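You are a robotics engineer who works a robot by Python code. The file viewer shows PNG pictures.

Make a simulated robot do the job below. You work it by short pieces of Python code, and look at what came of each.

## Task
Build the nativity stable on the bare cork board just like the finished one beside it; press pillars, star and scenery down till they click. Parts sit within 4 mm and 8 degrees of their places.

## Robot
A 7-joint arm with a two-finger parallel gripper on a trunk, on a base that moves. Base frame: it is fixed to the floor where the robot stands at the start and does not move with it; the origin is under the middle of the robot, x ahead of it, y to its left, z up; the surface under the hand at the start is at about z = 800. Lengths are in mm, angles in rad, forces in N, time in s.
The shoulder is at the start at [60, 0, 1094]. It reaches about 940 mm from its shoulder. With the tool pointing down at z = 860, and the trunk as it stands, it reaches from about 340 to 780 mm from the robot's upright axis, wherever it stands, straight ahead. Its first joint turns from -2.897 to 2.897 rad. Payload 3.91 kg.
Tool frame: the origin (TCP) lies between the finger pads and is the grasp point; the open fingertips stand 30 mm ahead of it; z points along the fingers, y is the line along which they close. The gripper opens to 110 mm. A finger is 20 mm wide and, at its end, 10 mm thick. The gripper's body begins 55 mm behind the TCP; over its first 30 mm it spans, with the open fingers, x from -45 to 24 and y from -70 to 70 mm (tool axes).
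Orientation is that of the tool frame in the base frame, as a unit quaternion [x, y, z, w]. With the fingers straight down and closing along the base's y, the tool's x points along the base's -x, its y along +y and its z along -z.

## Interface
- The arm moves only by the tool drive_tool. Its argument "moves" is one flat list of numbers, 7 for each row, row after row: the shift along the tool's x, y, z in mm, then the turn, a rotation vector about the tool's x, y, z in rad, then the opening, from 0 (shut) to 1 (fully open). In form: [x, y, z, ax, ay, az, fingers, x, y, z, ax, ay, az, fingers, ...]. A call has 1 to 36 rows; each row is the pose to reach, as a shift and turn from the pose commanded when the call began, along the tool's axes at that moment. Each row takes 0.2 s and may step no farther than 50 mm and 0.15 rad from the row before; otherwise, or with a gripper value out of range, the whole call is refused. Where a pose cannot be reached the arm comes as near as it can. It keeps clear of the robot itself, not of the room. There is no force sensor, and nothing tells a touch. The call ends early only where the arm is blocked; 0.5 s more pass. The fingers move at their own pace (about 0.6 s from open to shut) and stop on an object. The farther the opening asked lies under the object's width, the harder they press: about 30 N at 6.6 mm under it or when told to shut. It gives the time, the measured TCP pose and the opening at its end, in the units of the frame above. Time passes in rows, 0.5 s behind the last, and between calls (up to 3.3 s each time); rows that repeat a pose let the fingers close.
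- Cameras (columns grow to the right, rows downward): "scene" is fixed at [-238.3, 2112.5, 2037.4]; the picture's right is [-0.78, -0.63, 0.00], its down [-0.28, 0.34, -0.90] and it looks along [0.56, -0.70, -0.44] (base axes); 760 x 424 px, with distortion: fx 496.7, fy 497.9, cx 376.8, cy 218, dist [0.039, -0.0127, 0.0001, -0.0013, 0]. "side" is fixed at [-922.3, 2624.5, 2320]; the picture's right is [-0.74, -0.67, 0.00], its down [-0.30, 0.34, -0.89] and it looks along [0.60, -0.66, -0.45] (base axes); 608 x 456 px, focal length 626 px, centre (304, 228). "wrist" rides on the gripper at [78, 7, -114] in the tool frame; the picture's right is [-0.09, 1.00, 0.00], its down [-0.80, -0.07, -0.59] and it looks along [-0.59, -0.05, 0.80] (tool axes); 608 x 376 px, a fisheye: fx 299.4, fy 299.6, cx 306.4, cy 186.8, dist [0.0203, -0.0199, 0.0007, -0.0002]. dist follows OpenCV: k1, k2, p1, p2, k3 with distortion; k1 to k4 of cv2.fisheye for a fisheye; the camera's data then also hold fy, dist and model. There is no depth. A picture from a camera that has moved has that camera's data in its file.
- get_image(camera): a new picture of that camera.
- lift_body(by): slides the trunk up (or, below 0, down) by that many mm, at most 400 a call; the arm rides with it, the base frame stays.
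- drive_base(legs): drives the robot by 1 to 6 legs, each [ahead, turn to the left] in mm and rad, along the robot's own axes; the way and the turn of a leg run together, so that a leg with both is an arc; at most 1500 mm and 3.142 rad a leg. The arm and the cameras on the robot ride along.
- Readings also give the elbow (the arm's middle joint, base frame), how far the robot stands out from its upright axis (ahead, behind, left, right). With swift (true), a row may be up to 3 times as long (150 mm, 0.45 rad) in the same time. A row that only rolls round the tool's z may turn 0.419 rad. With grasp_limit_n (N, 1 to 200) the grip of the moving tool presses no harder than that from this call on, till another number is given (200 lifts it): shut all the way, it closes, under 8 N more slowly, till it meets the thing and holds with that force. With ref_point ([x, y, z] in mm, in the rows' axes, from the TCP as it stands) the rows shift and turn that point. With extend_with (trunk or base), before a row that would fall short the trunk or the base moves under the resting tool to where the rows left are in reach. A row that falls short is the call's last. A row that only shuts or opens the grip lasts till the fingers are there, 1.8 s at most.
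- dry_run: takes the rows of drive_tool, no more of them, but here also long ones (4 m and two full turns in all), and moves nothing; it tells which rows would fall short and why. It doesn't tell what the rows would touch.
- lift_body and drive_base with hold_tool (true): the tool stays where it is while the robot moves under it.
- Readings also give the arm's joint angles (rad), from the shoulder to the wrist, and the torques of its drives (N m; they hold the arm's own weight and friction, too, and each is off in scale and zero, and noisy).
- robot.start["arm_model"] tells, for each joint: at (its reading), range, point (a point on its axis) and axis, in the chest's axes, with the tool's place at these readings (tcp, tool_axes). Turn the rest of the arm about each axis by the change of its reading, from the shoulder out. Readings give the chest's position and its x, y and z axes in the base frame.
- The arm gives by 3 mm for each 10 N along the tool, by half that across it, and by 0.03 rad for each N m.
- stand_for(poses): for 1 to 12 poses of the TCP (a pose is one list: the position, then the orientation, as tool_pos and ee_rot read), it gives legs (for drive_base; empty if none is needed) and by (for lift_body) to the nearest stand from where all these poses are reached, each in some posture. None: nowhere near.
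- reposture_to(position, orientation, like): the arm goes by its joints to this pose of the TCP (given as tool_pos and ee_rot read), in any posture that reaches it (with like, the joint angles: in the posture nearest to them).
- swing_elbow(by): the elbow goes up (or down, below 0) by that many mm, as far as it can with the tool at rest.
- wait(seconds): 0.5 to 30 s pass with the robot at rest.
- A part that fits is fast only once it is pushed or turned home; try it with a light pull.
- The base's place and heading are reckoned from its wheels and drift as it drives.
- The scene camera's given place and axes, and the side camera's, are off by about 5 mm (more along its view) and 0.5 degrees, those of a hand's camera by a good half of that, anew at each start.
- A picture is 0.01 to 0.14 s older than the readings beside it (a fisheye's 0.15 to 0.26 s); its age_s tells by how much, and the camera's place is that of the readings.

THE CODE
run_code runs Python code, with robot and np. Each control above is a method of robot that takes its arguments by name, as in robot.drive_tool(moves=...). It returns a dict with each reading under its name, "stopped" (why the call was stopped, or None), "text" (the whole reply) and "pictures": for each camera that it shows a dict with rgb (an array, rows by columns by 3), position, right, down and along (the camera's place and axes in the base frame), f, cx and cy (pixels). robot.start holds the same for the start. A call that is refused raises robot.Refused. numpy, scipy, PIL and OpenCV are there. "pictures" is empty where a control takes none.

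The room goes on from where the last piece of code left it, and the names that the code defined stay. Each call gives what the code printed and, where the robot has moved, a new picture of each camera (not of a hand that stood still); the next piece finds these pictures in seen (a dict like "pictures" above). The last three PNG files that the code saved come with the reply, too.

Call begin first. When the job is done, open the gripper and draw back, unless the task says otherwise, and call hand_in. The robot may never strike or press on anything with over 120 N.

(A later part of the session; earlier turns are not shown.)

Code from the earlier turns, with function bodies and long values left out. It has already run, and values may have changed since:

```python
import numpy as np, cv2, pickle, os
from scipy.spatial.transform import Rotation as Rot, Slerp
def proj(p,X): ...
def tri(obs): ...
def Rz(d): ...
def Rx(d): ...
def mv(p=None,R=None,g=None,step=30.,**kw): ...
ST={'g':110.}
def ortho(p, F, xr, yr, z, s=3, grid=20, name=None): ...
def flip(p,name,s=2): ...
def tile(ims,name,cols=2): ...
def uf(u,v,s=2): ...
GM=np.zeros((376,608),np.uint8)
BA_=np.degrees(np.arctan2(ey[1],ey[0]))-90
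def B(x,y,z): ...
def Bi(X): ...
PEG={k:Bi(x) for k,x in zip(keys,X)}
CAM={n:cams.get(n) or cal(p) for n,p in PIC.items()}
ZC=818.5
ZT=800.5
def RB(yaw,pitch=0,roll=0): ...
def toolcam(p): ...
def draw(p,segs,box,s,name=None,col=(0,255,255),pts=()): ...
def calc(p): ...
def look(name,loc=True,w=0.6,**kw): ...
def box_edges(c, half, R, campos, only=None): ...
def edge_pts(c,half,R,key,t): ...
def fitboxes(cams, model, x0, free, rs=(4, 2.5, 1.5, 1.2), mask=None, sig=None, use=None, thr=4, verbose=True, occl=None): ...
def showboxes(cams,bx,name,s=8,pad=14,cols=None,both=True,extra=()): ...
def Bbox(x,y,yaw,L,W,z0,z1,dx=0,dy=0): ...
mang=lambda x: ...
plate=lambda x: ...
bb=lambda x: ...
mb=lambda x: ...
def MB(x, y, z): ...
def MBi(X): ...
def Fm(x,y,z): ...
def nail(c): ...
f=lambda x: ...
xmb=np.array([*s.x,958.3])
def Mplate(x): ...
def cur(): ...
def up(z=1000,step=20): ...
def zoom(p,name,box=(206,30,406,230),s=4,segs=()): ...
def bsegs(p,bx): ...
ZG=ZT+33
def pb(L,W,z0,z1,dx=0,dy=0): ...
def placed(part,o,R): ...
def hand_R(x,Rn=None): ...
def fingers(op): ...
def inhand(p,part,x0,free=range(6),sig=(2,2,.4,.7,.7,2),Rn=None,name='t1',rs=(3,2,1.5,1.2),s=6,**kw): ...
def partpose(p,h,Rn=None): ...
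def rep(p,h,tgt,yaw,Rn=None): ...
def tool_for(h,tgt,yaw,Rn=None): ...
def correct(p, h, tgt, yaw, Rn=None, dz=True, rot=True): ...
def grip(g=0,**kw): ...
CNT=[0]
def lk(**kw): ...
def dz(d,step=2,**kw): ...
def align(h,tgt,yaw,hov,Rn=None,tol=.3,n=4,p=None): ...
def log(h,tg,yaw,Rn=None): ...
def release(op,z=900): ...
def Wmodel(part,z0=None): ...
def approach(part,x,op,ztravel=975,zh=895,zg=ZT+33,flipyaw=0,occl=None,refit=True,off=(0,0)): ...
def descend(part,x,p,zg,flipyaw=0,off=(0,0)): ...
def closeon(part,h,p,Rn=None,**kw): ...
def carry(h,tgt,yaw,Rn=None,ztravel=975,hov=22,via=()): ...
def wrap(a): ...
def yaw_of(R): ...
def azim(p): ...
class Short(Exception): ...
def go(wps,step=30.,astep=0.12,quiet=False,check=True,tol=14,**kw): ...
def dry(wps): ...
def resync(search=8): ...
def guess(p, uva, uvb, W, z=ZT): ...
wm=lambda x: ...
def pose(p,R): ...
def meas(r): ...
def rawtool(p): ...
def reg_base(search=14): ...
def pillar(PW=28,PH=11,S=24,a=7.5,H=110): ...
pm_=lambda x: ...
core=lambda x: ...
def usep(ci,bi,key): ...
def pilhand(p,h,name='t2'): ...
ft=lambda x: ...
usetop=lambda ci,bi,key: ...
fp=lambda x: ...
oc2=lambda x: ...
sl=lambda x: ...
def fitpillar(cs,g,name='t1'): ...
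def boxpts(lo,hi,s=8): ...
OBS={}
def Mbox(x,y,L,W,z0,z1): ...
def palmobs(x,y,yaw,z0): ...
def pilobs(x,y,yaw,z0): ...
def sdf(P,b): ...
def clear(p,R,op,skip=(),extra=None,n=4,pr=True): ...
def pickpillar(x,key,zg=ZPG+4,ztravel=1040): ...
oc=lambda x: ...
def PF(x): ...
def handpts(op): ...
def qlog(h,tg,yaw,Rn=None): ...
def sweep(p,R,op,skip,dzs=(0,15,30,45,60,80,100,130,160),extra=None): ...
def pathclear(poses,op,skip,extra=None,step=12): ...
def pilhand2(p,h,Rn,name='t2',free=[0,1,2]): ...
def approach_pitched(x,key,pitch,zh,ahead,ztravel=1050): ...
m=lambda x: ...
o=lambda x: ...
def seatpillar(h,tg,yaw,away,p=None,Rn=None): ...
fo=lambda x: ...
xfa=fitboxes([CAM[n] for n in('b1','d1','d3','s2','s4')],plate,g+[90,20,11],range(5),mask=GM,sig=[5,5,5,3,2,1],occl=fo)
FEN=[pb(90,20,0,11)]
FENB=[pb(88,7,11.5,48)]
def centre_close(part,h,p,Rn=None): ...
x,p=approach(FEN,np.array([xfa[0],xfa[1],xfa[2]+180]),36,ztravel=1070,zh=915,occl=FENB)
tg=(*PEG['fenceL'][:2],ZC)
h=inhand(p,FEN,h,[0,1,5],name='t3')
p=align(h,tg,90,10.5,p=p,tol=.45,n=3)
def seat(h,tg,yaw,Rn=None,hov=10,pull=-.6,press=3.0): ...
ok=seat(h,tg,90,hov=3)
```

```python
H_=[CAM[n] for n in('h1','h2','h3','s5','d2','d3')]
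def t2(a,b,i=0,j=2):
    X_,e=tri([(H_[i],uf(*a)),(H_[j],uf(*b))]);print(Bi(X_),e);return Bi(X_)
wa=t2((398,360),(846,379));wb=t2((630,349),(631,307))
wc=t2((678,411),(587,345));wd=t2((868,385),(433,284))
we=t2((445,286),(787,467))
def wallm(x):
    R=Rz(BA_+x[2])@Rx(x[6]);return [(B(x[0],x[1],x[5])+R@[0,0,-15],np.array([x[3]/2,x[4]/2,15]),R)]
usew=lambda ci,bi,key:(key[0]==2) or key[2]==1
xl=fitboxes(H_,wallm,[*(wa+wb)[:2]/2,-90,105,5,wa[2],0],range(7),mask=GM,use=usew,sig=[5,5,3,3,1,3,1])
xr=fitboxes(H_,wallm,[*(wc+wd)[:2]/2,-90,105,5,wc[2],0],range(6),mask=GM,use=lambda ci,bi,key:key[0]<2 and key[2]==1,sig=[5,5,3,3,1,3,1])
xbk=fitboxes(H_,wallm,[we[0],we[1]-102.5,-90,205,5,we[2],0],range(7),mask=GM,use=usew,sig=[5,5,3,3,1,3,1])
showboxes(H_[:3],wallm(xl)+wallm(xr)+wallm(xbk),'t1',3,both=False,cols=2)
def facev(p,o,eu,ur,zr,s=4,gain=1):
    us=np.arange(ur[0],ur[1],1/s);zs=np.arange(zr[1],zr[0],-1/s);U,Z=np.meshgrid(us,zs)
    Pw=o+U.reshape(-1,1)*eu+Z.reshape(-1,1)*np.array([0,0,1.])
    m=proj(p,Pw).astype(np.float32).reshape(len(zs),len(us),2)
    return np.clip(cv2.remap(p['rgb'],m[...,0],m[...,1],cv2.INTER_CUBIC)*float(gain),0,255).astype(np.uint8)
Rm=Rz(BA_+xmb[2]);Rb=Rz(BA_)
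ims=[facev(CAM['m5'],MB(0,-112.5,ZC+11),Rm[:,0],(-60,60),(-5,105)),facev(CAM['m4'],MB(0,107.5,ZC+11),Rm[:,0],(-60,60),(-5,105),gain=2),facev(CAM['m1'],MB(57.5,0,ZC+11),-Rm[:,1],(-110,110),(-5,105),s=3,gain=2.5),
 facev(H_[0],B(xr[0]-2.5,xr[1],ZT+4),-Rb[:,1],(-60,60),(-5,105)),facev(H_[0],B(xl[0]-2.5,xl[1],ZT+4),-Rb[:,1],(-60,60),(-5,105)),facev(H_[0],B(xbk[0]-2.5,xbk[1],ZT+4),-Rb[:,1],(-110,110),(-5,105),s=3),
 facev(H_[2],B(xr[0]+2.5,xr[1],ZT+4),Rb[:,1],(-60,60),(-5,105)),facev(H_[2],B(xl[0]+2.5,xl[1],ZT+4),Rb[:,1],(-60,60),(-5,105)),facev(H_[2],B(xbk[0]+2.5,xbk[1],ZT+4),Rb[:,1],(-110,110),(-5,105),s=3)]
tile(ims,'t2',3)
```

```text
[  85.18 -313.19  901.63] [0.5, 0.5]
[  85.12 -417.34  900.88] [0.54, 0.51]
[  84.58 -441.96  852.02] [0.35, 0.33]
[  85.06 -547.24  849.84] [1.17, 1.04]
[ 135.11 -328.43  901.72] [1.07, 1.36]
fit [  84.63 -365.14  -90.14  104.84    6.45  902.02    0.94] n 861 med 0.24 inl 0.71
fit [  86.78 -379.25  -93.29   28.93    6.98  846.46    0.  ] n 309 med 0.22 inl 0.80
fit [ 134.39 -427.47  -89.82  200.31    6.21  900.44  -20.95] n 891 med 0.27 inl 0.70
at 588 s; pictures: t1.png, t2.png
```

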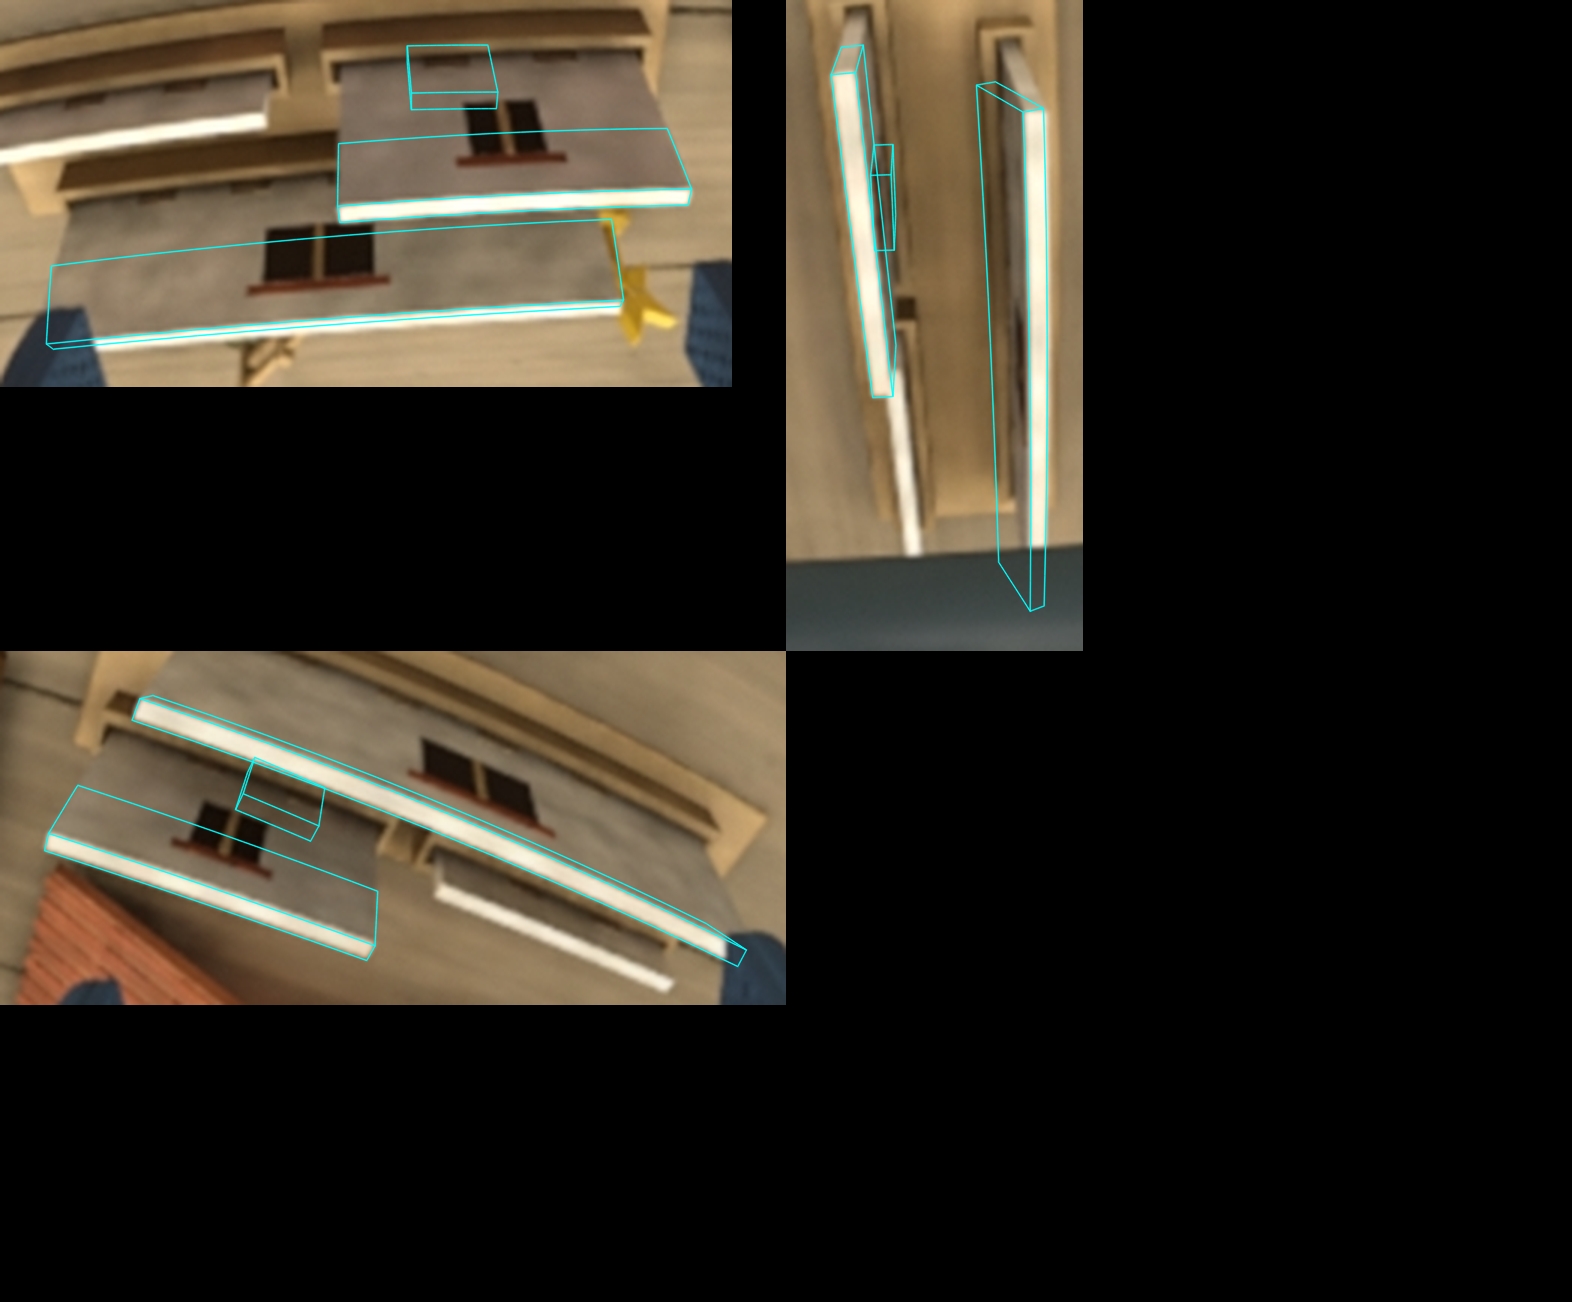

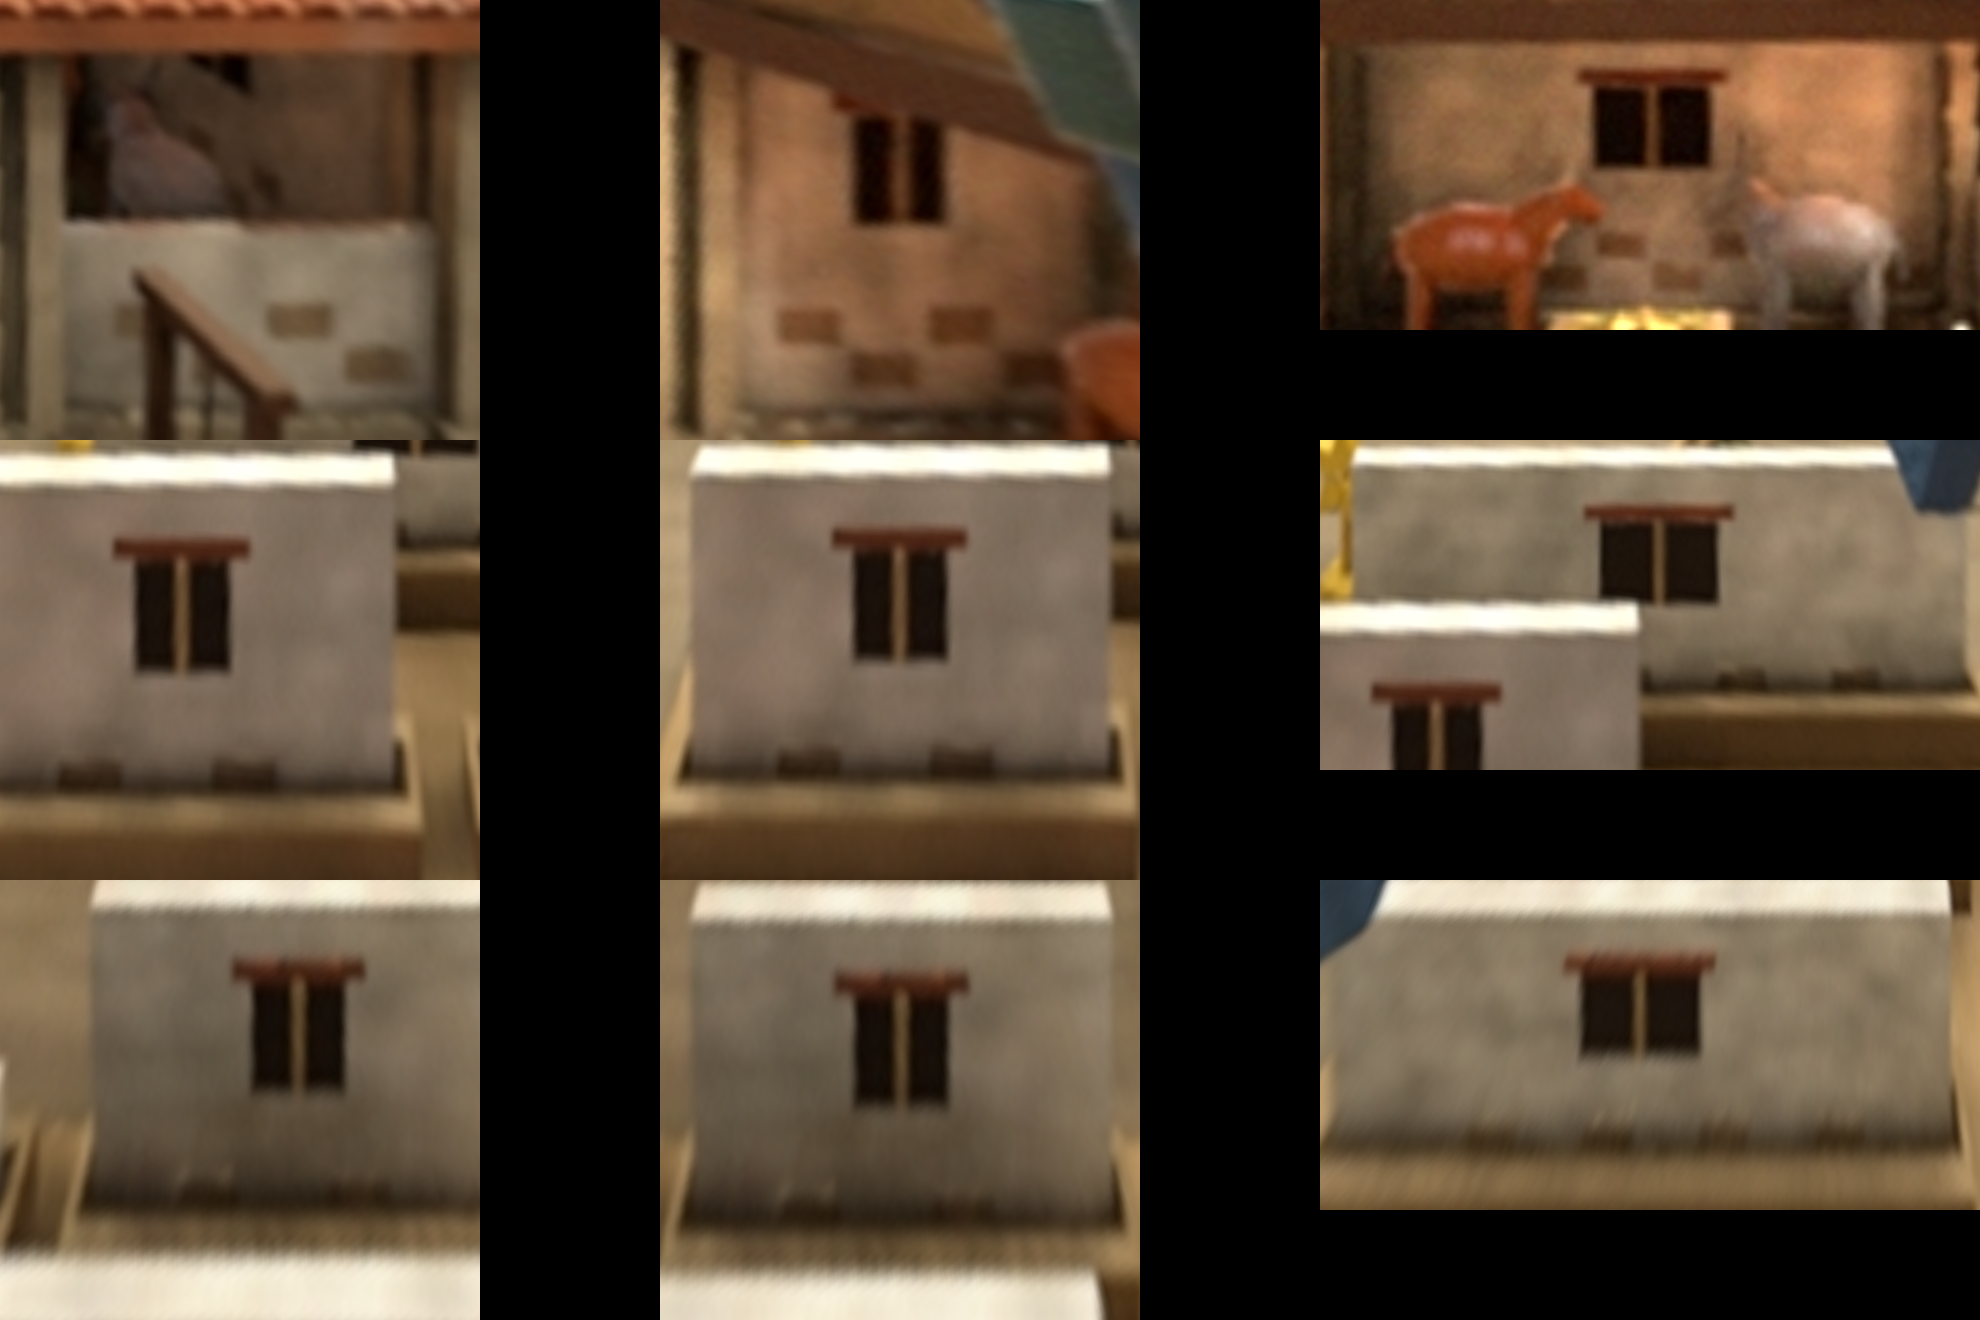

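```python
def wall2(x): return [Bbox(x[0],x[1],x[2],x[3],x[4],x[5]-x[6],x[5])]
WB=[wall2([84.6,-365.1,-90,105,6,901.5,75])[0],wall2([84.8,-494.6,-90,105,6,851,25])[0],wall2([134.8,-430.5,-90,205,6,901.5,75])[0]]
res=[]
for i,x0 in enumerate([[84.6,-365.1,-90,105,6,901.5,75],[84.8,-494.6,-90,105,6,851,25],[134.8,-430.7,-90,205,6,901.5,75]]):
    res.append(fitboxes(H_[:3]+[CAM['s5'],CAM['s4'],CAM['d3']],wall2,x0,range(6),mask=GM,use=usew,rs=(2,1.5,1.2),occl=lambda x:[b for j,b in enumerate(WB) if j!=i]))
xl,xr,xbk=res
showboxes(H_[:3],wall2(xl)+wall2(xr)+wall2(xbk),'t1',3,both=False,cols=2)
go([(B(60,-200,1030),RB(-45),None),(B(20,-40,1010),RB(-90),None)],quiet=True);q1=look('q1')
mv(B(0,-90,1010),RB(0));q2=look('q2')
mv(B(0,90,1010),RB(0));q3=look('q3')
mv(B(20,40,1010),RB(90));q4=look('q4')
Q=[q1,q2,q3,q4]
PT={}
for k in ('PFR','PBR','PFL','PBL'):
    PT[k]=fitboxes(Q,ft,[*PEG[k][:2],0,ZC],range(4),occl=oc if False else (lambda x:placed([pb(6,6,0,121)],B(x[0],x[1],x[3]),Rz(BA_+x[2]))),use=usetop,rs=(3,2,1.5),mask=GM)
tile([q['rgb'][:260] for q in Q],'t2')
```

```text
fit [  84.69 -365.1   -90.12  104.7     6.41  901.86   75.  ] n 908 med 0.20 inl 0.86
fit [  84.94 -495.36  -89.89  104.42    6.54  851.24   25.  ] n 462 med 0.27 inl 0.81
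fit [ 134.45 -430.2   -89.99  205.03    6.53  901.78   75.  ] n 1238 med 0.25 inl 0.73
locate n 187 inl 184 med px 0.10 corr [ 1.04  1.05  1.16  0.14 -0.03  0.03]
t 596.4 pos [ 447.82  262.46 1010.3 ] err [ 1.1  -0.91  0.3 ] rot [ 0.07  0.25 -0.02] open 110.2 stopped None
locate n 173 inl 170 med px 0.09 corr [ 0.57 -0.47  0.17  0.07 -0.05  0.08]
t 598.7 pos [ 376.82  429.8  1011.7 ] err [-1.1  0.1  1.7] rot [-0.04  0.22 -0.02] open 110.2 stopped None
locate n 120 inl 119 med px 0.11 corr [ 0.08 -0.22  1.43 -0.05 -0.01  0.12]
t 602.7 pos [ 415.04  390.91 1010.3 ] err [-0.48 -0.23  0.3 ] rot [ 0.    0.   -0.06] open 110.2 stopped None
locate n 144 inl 143 med px 0.10 corr [ 1.93 -0.78  0.4   0.1   0.06 -0.07]
fit [ -59.97 -109.76   -0.13  818.57] n 222 med 0.15 inl 0.93
fit [  59.87 -109.92   -0.07  818.65] n 176 med 0.19 inl 0.89
fit [-60.01 110.15  -0.15 818.36] n 208 med 0.13 inl 0.94
fit [ 60.   110.06  -0.27 818.3 ] n 187 med 0.24 inl 0.91
at 603 s; pictures: scene, wrist, side, t1.png, t2.png
```

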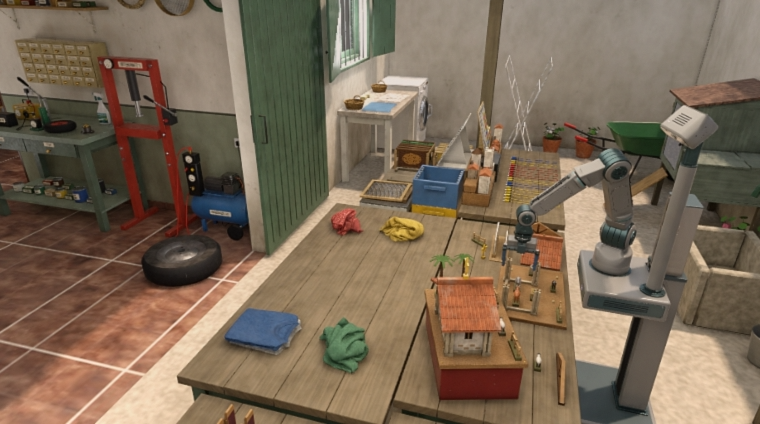

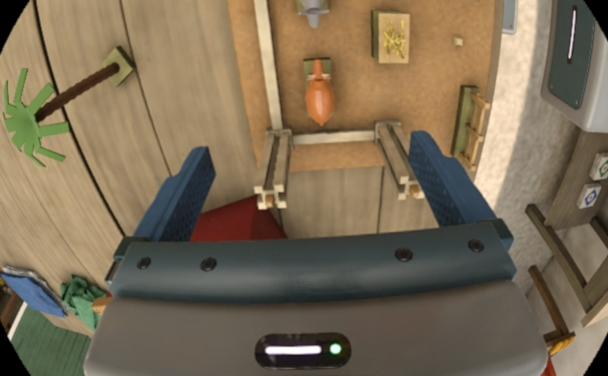

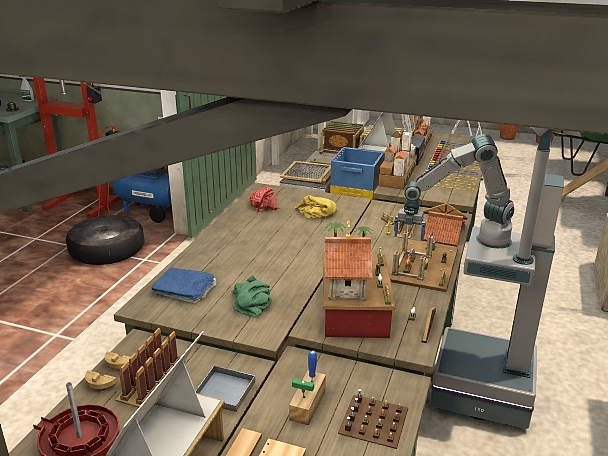

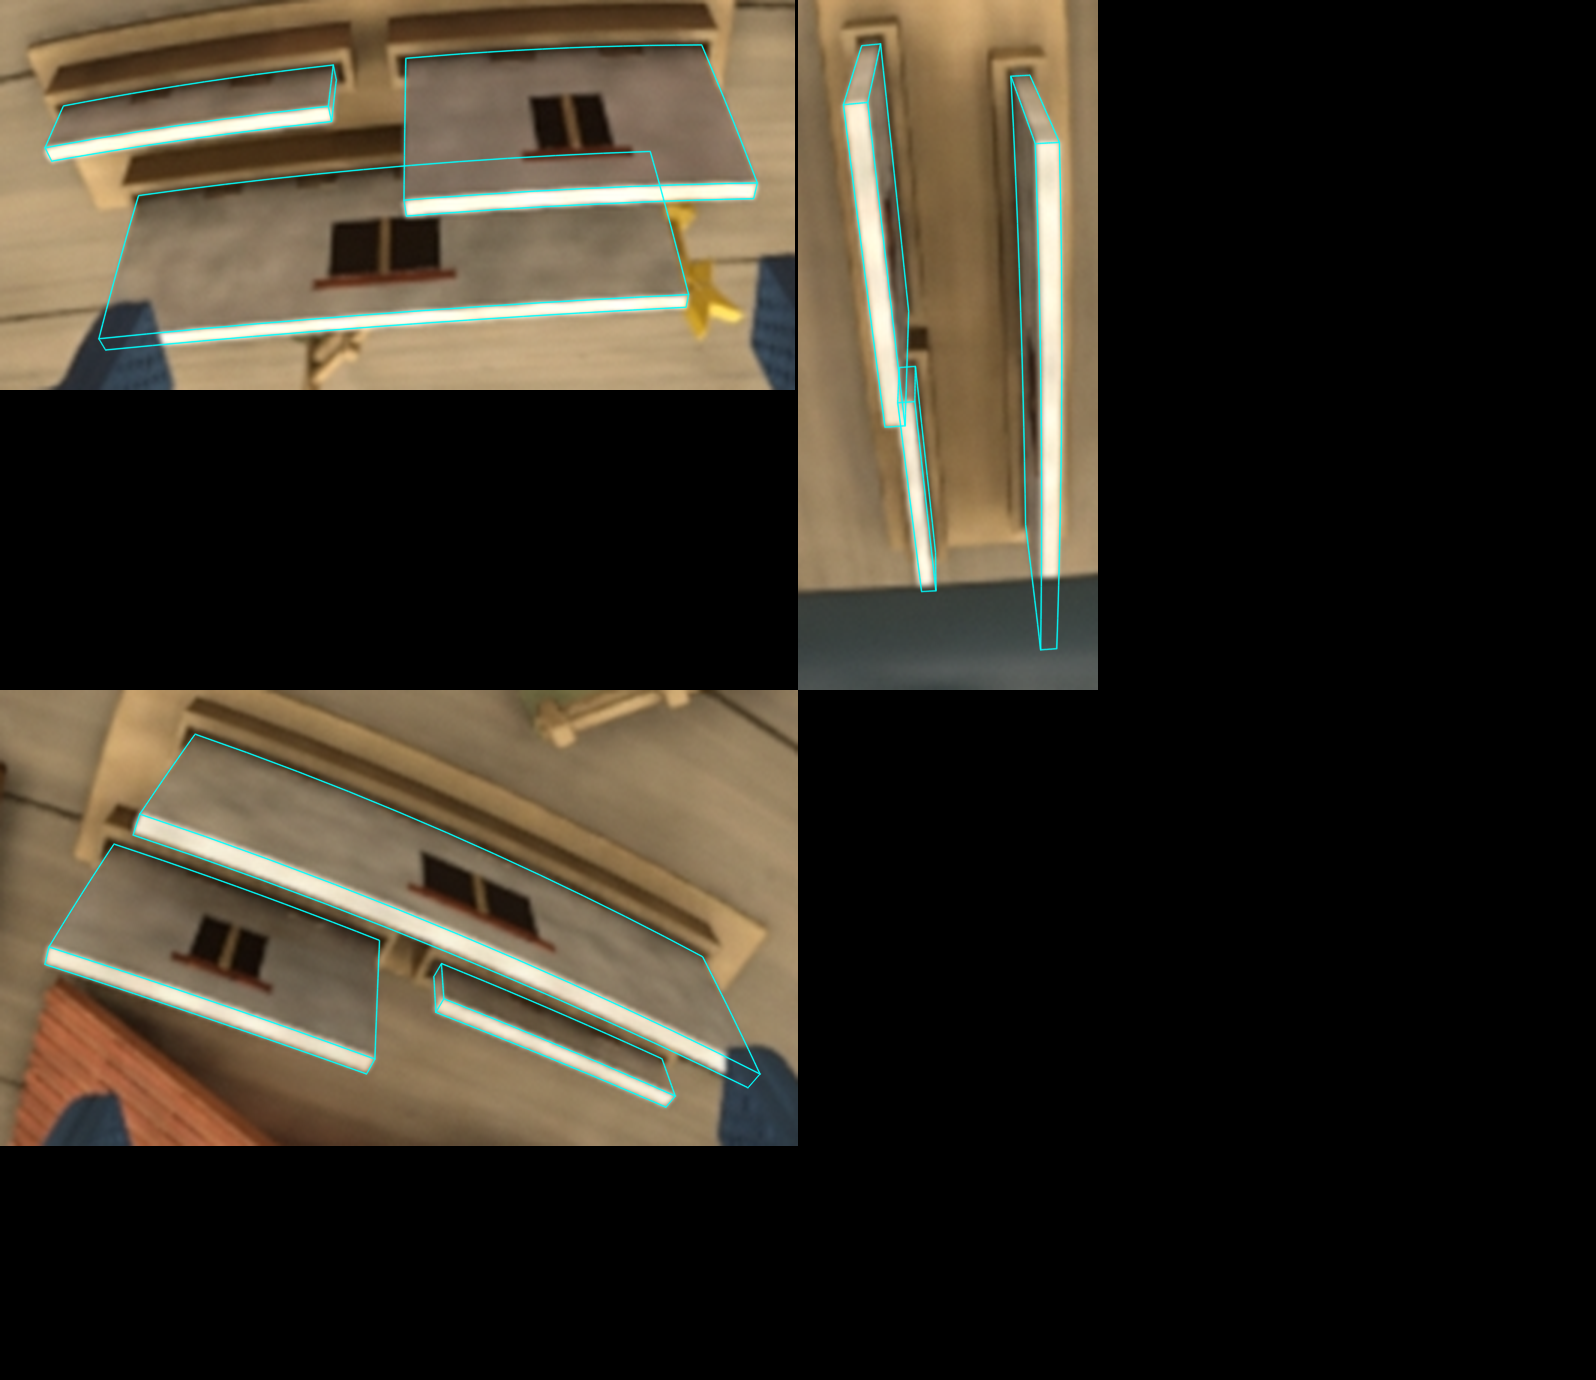

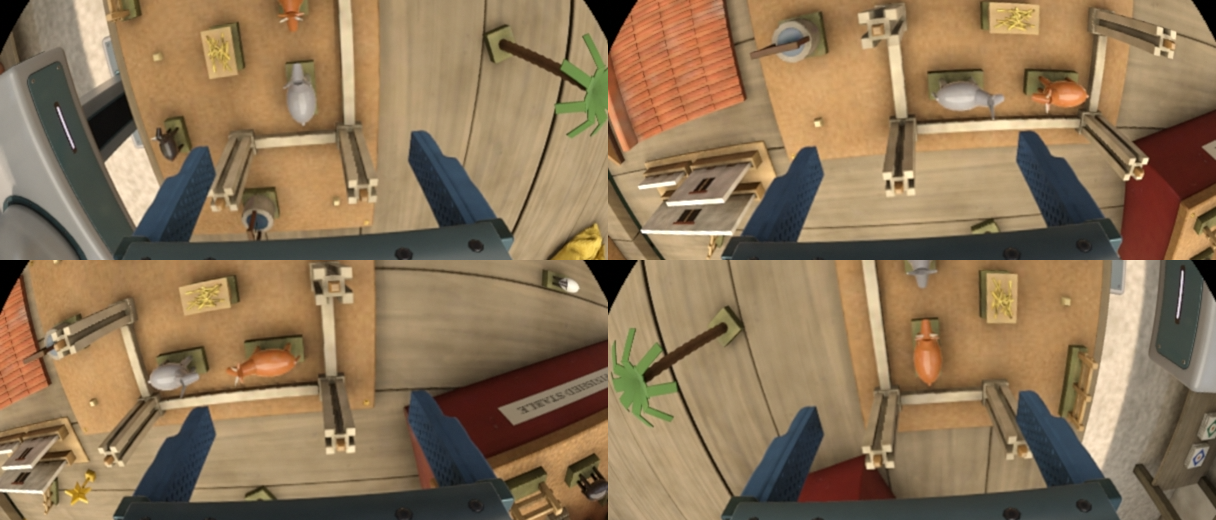

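```python
tile([ortho(q2,B,(-76,-44),(-126,-94),ZC+110,16,2),ortho(q3,B,(-76,-44),(94,126),ZC+110,16,2),ortho(q1,B,(44,76),(-126,-94),ZC+110,16,2),ortho(q2,B,(44,76),(-126,-94),ZC+110,16,2)],'t1')
OBS.pop('walls');OBS['rack']=[Bbox(110,-430,0,88,275,ZT,ZT+4),Bbox(85,-430,0,18,250,ZT,ZT+27),Bbox(135,-430,0,18,220,ZT,ZT+27)]
OBS['wl']=wall2([*xl[:6],97]);OBS['wr']=wall2([*xr[:6],47]);OBS['wb']=wall2([*xbk[:6],97])
print(sweep(B(xl[0],xl[1],900),RB(-90),22,('wl','table')),sweep(B(xl[0],xl[1],900),RB(90),22,('wl','table')))
print(sweep(B(0,110,ZC+11+96),RB(0),22,('table',)))
go([(B(60,-200,1030),RB(-20),None),(B(xl[0],xl[1],1020),RB(-90),None),(B(xl[0],xl[1],950),None,24,20)],quiet=True);p=lk()
x=fitboxes([p],wall2,xl,[0,1,2],use=usew,rs=(3,2,1.5));print(p['nloc'],p['pt']-p['cmd_p'])
d=(p['cmd_p']-p['pt'])*[1,1,0]
go([(B(x[0],x[1],950)+d,RB(x[2]),None),(B(x[0],x[1],900)+d,None,None,8)],quiet=True);p=lk();print(p['nloc'],Bi(p['pt']))
draw(p,bsegs(p,wall2([*x[:6],97])),(246,0,366,240),5,'t2')
```

```text
[(18.5, 'finger', 'wb'), (36.7, 'finger', 'roof'), (42.5, 'finger', 'rack')] [(18.5, 'finger', 'wb'), (36.7, 'finger', 'roof'), (42.5, 'finger', 'rack')]
[(11.7, 'finger', 'ox'), (37.0, 'finger', 'PBL'), (37.0, 'finger', 'PFL')]
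locate: too few 3
fit [  82.85 -364.8   -89.95  104.7     6.41  901.86   75.  ] n 237 med 0.17 inl 0.93
0 [ 0.65  0.54 -0.55]
locate: too few 4
0 [  82.7  -365.06  899.96]
at 613 s; pictures: scene, wrist, side, t1.png, t2.png
```

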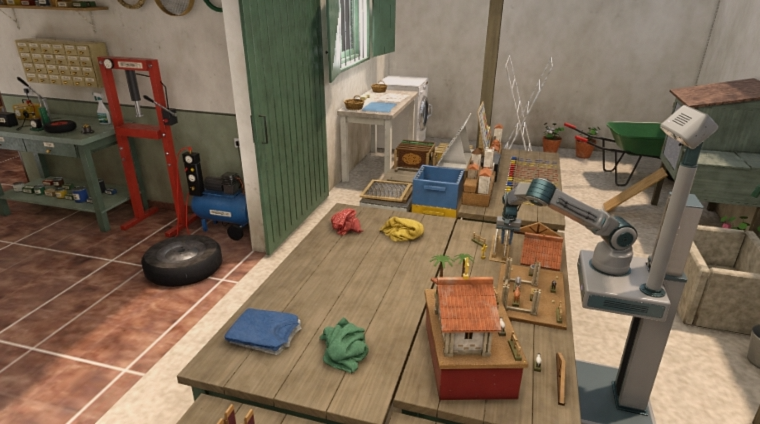

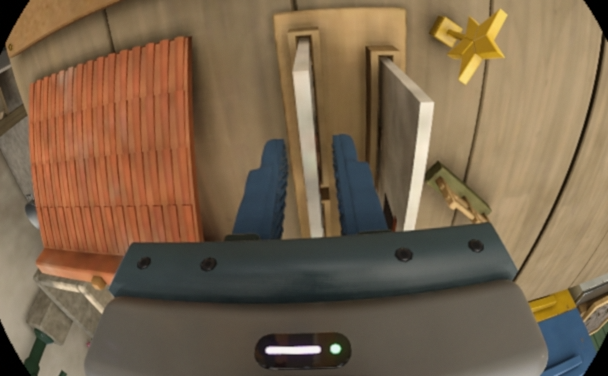

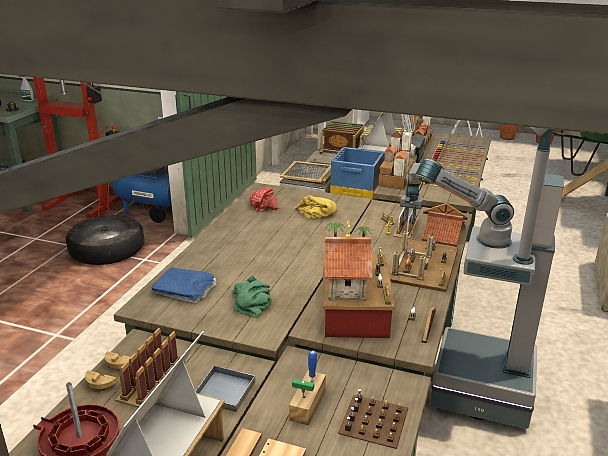

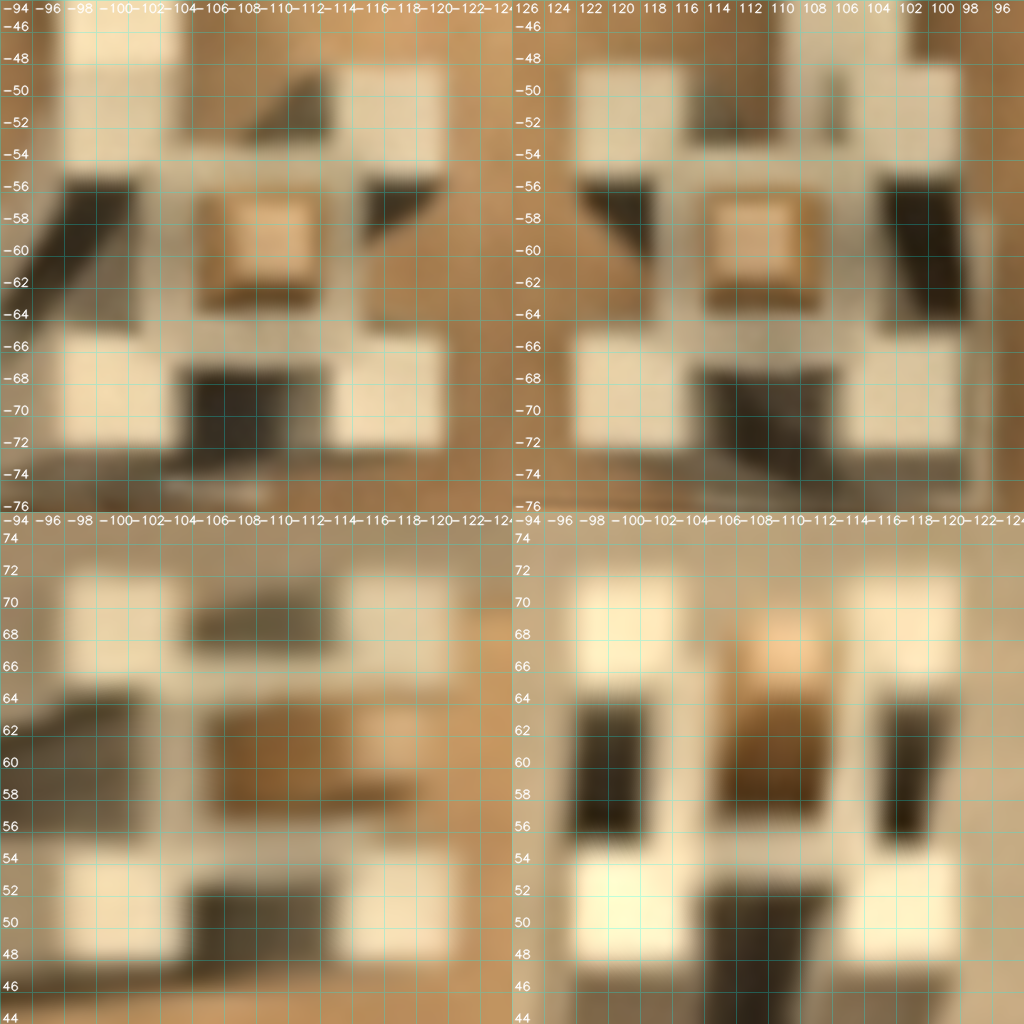

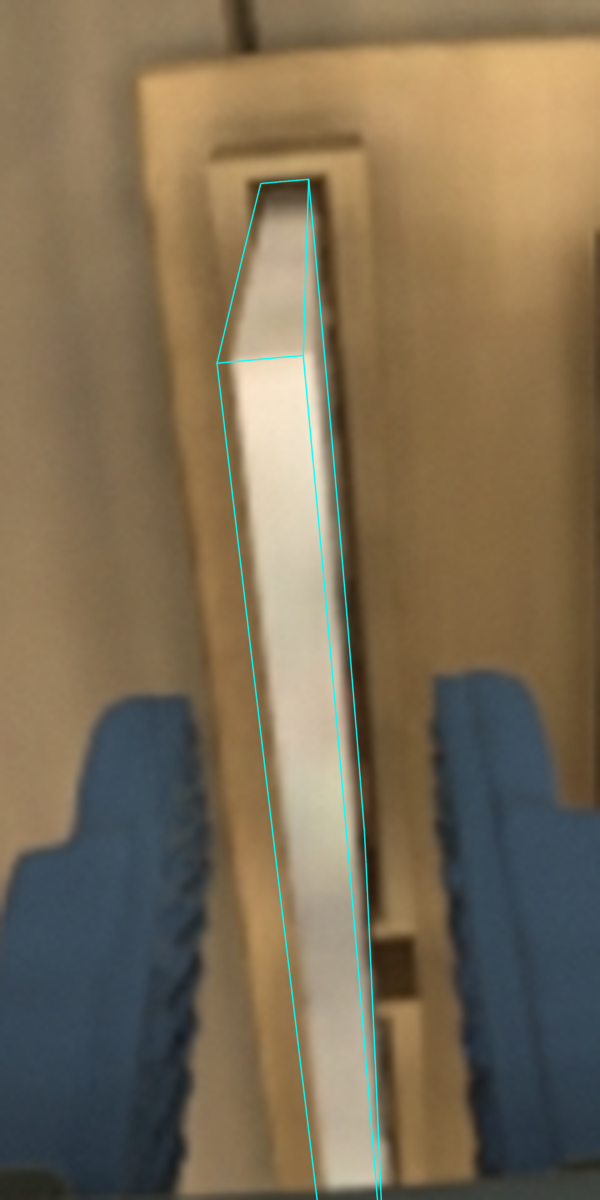

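```python
def WALL(L,H,T_=5.8): return [pb(L,T_,0,H)]
def wallhand(p,part,h,free=(0,1,3,5),name='t2',rs=(4,2.5,1.5,1.2)):
    # h: bottom centre in the tool frame; fit about the top so that roll does not move the grip
    H=part[0][1][2]*2;tc=toolcam(p)
    def m(x):
        R=hand_R(x);return placed(part,x[:3]-R@[0,0,H],R)
    x=h.copy();x[:3]=h[:3]+hand_R(h)@[0,0,H]
    x=fitboxes([tc],m,x,list(free),sig=(2,2,1,1,1,2),rs=rs,occl=lambda x:fingers(p['opening']),use=lambda ci,bi,key:not(key[0]==0 and key[2]==-1))
    if name: showboxes([tc],m(x),name,5,cols=2,pad=25)
    h=x.copy();h[:3]=x[:3]-hand_R(x)@[0,0,H];return h
WL=WALL(104.3,97.5)
mv(ST['p']+ST['R']@[0,.9,0],quiet=True)
r=grip(0,quiet=True);print(r['opening']);OBS.pop('wl')
h=np.array([0,0.15,900-901.8+97.5,0,0,0.])
p=lk();h=wallhand(p,WL,h,(0,1,5),None)
ZE=ZC+110
tg=(0,110,ZC+11)
go([up(935,4),up(1065,20)],quiet=True)
pt,Rt=tool_for(h,(0,110,ZE+20),0)
go([(np.array([pt[0],pt[1],1065]),Rt,None),(pt,None,None,10)],quiet=True)
p=lk();h=wallhand(p,WL,h);print(h);rep(p,h,(0,110,ZE),0);print(p['nloc'])
```

```text
5.2
locate: too few 4
fit [ 0.42 -0.11 -1.8   0.    0.    0.21] n 154 med 0.38 inl 0.62
fit [ 0.47 -0.04 -1.8  -0.08  0.    0.09] n 153 med 0.20 inl 0.78
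[ 0.47  0.1  95.7  -0.08  0.    0.09]
part err [ 0.34 -0.63 21.1 ] rot [ 0.35  0.22 -0.11] | tool true-cmd [ 0.77 -1.28  1.1 ]
118
at 624 s; pictures: scene, wrist, side, t2.png
```

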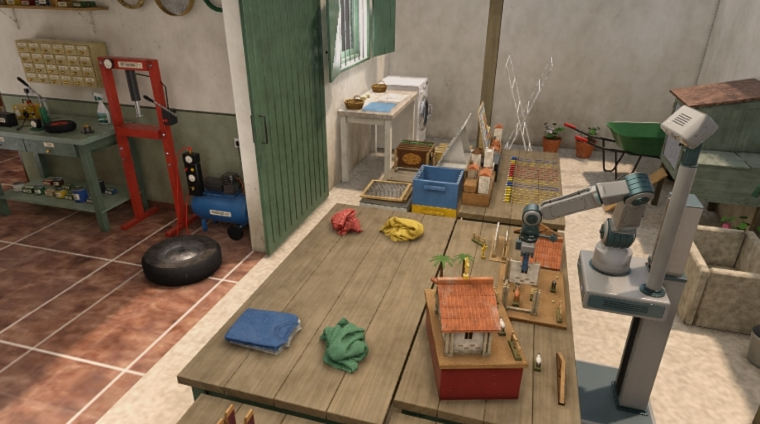

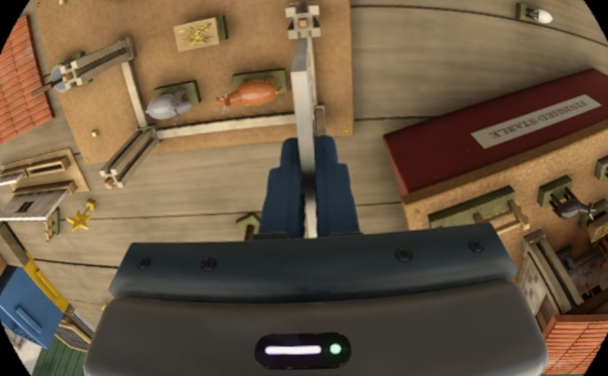

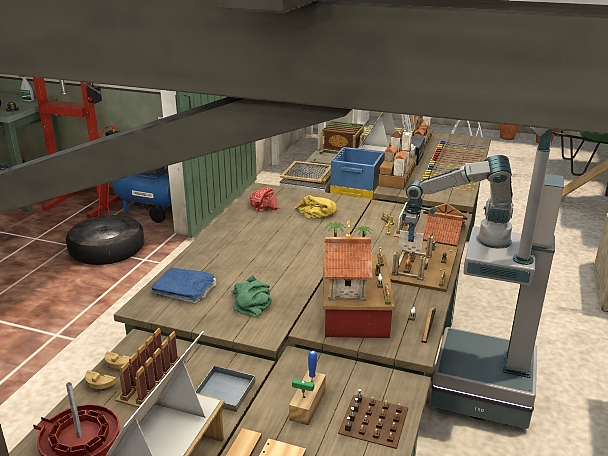

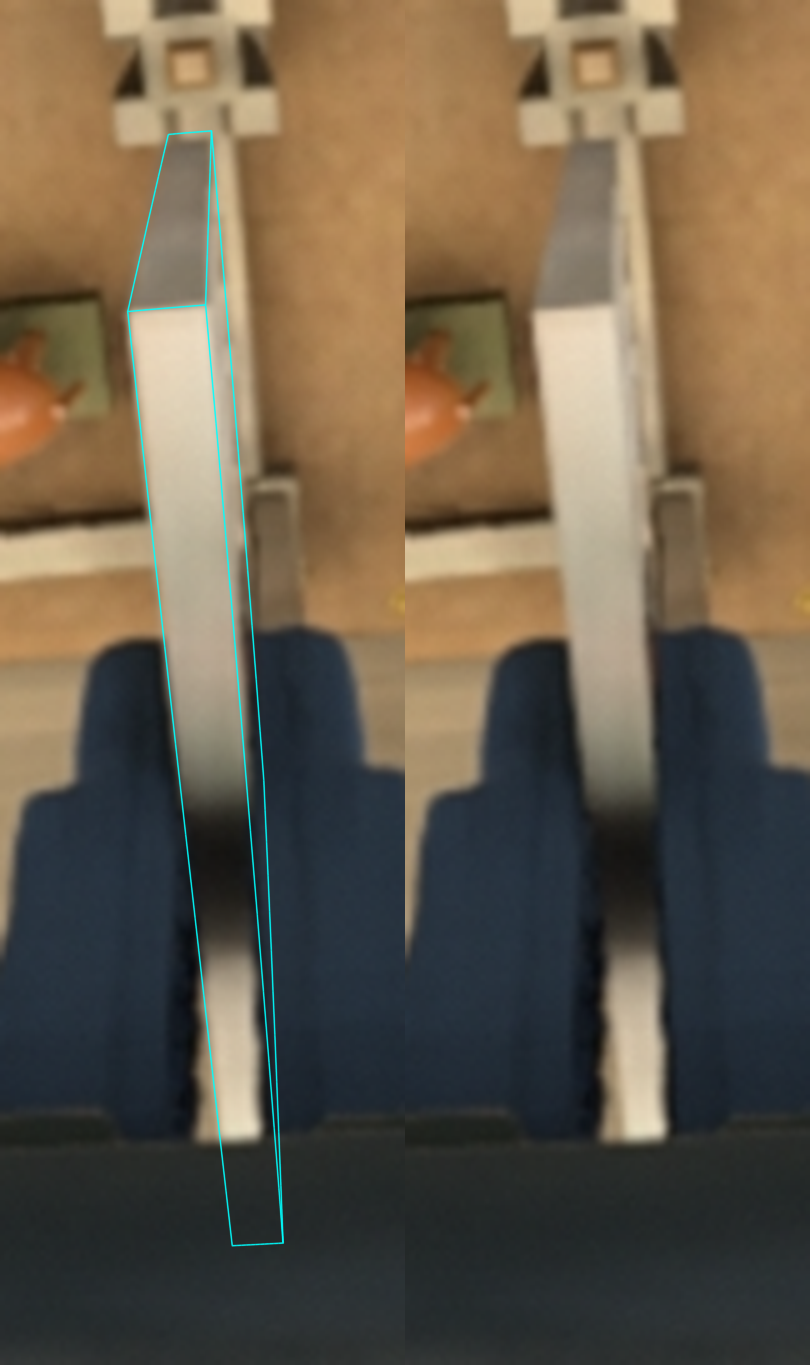

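```python
print(ST['last']['joint angles'],ST['last']['elbow'])
def feed(h,tgxy,yaw,z_from,z_to,step,lim=1.6,corr=.6,dead=.25,Rn=None,zref=ZC):
    # lower the part's bottom to z_to (absolute), steering x,y; stop on resistance
    p=CAM['k%d'%CNT[0]];free=[p['pt'][2]-p['cmd_p'][2]]
    while True:
        e=Bi(partpose(p,h,Rn)[0])-[tgxy[0],tgxy[1],0]
        if e[2]<z_to+.6: return True,p
        lat=np.where(np.abs(e[:2])>dead,-e[:2]*corr,0);lat=np.clip(lat,-.8,.8)
        mv(ST['p']+Rz(BA_)@[lat[0],lat[1],-min(step,e[2]-z_to)],step=max(1.5,step/3),quiet=True)
        p=lk();o,R=partpose(p,h,Rn);e=Bi(o)-[tgxy[0],tgxy[1],zref];off=p['pt'][2]-p['cmd_p'][2]
        er=np.degrees(Rot.from_matrix(Rz(-BA_)@R@Rz(-yaw)).as_rotvec())
        print('  e',e,'rot',er,'off %.2f'%off,'lat',((p['pt']-p['cmd_p'])@Rz(BA_))[:2],'n',p.get('nloc'))
        if off>np.median(free)+lim: print('RESISTS');return False,p
        free.append(off)
h[0]=-.3
p=align(h,(0,110,ZE),0,5,p=p,tol=.3,n=4)
ok,p=feed(h,(0,110),0,None,ZE-9,1.5,zref=ZE)
hh=wallhand(p,WL,h)
```

```text
[-1.604, 0.681, -1.295, 1.957, 0.752, 1.107, -0.014] [78.8, 301.3, 1382.2]
part err [0.11 0.07 4.96] rot [-0.17  0.03  0.38] | tool true-cmd [ 0.92 -0.93  1.06]
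  e [0.4  0.31 3.14] rot [-0.09  0.17  0.38] off 0.74 lat [ 1.46 -0.82] n 112
  e [0.06 0.75 1.71] rot [-0.17  0.01  0.38] off 0.81 lat [ 1.08 -0.07] n 107
  e [-0.44 -0.6   0.56] rot [-0.12  0.    0.4 ] off 1.16 lat [ 0.57 -1.05] n 106
  e [-0.23 -0.28 -1.08] rot [-0.16  0.09  0.38] off 1.02 lat [ 0.67 -1.01] n 109
  e [ 0.04  0.5  -3.04] rot [-0.16  0.16  0.37] off 0.56 lat [ 1.06 -0.41] n 113
  e [ 0.25 -0.27 -4.1 ] rot [-0.12  0.13  0.4 ] off 1.00 lat [ 1.22 -0.94] n 108
  e [-0.4   0.   -5.66] rot [-0.14  0.01  0.4 ] off 0.94 lat [ 0.52 -0.81] n 102
  e [ 0.13  0.45 -7.44] rot [-0.11 -0.01  0.39] off 0.65 lat [ 0.77 -0.4 ] n 104
  e [ 0.34 -0.27 -8.85] rot [-0.13  0.12  0.37] off 0.74 lat [ 1.19 -0.83] n 102
fit [ 0.46 -0.04 -1.8  -0.06  0.    0.08] n 146 med 0.20 inl 0.75
at 636 s; pictures: scene, wrist, side, t2.png
```

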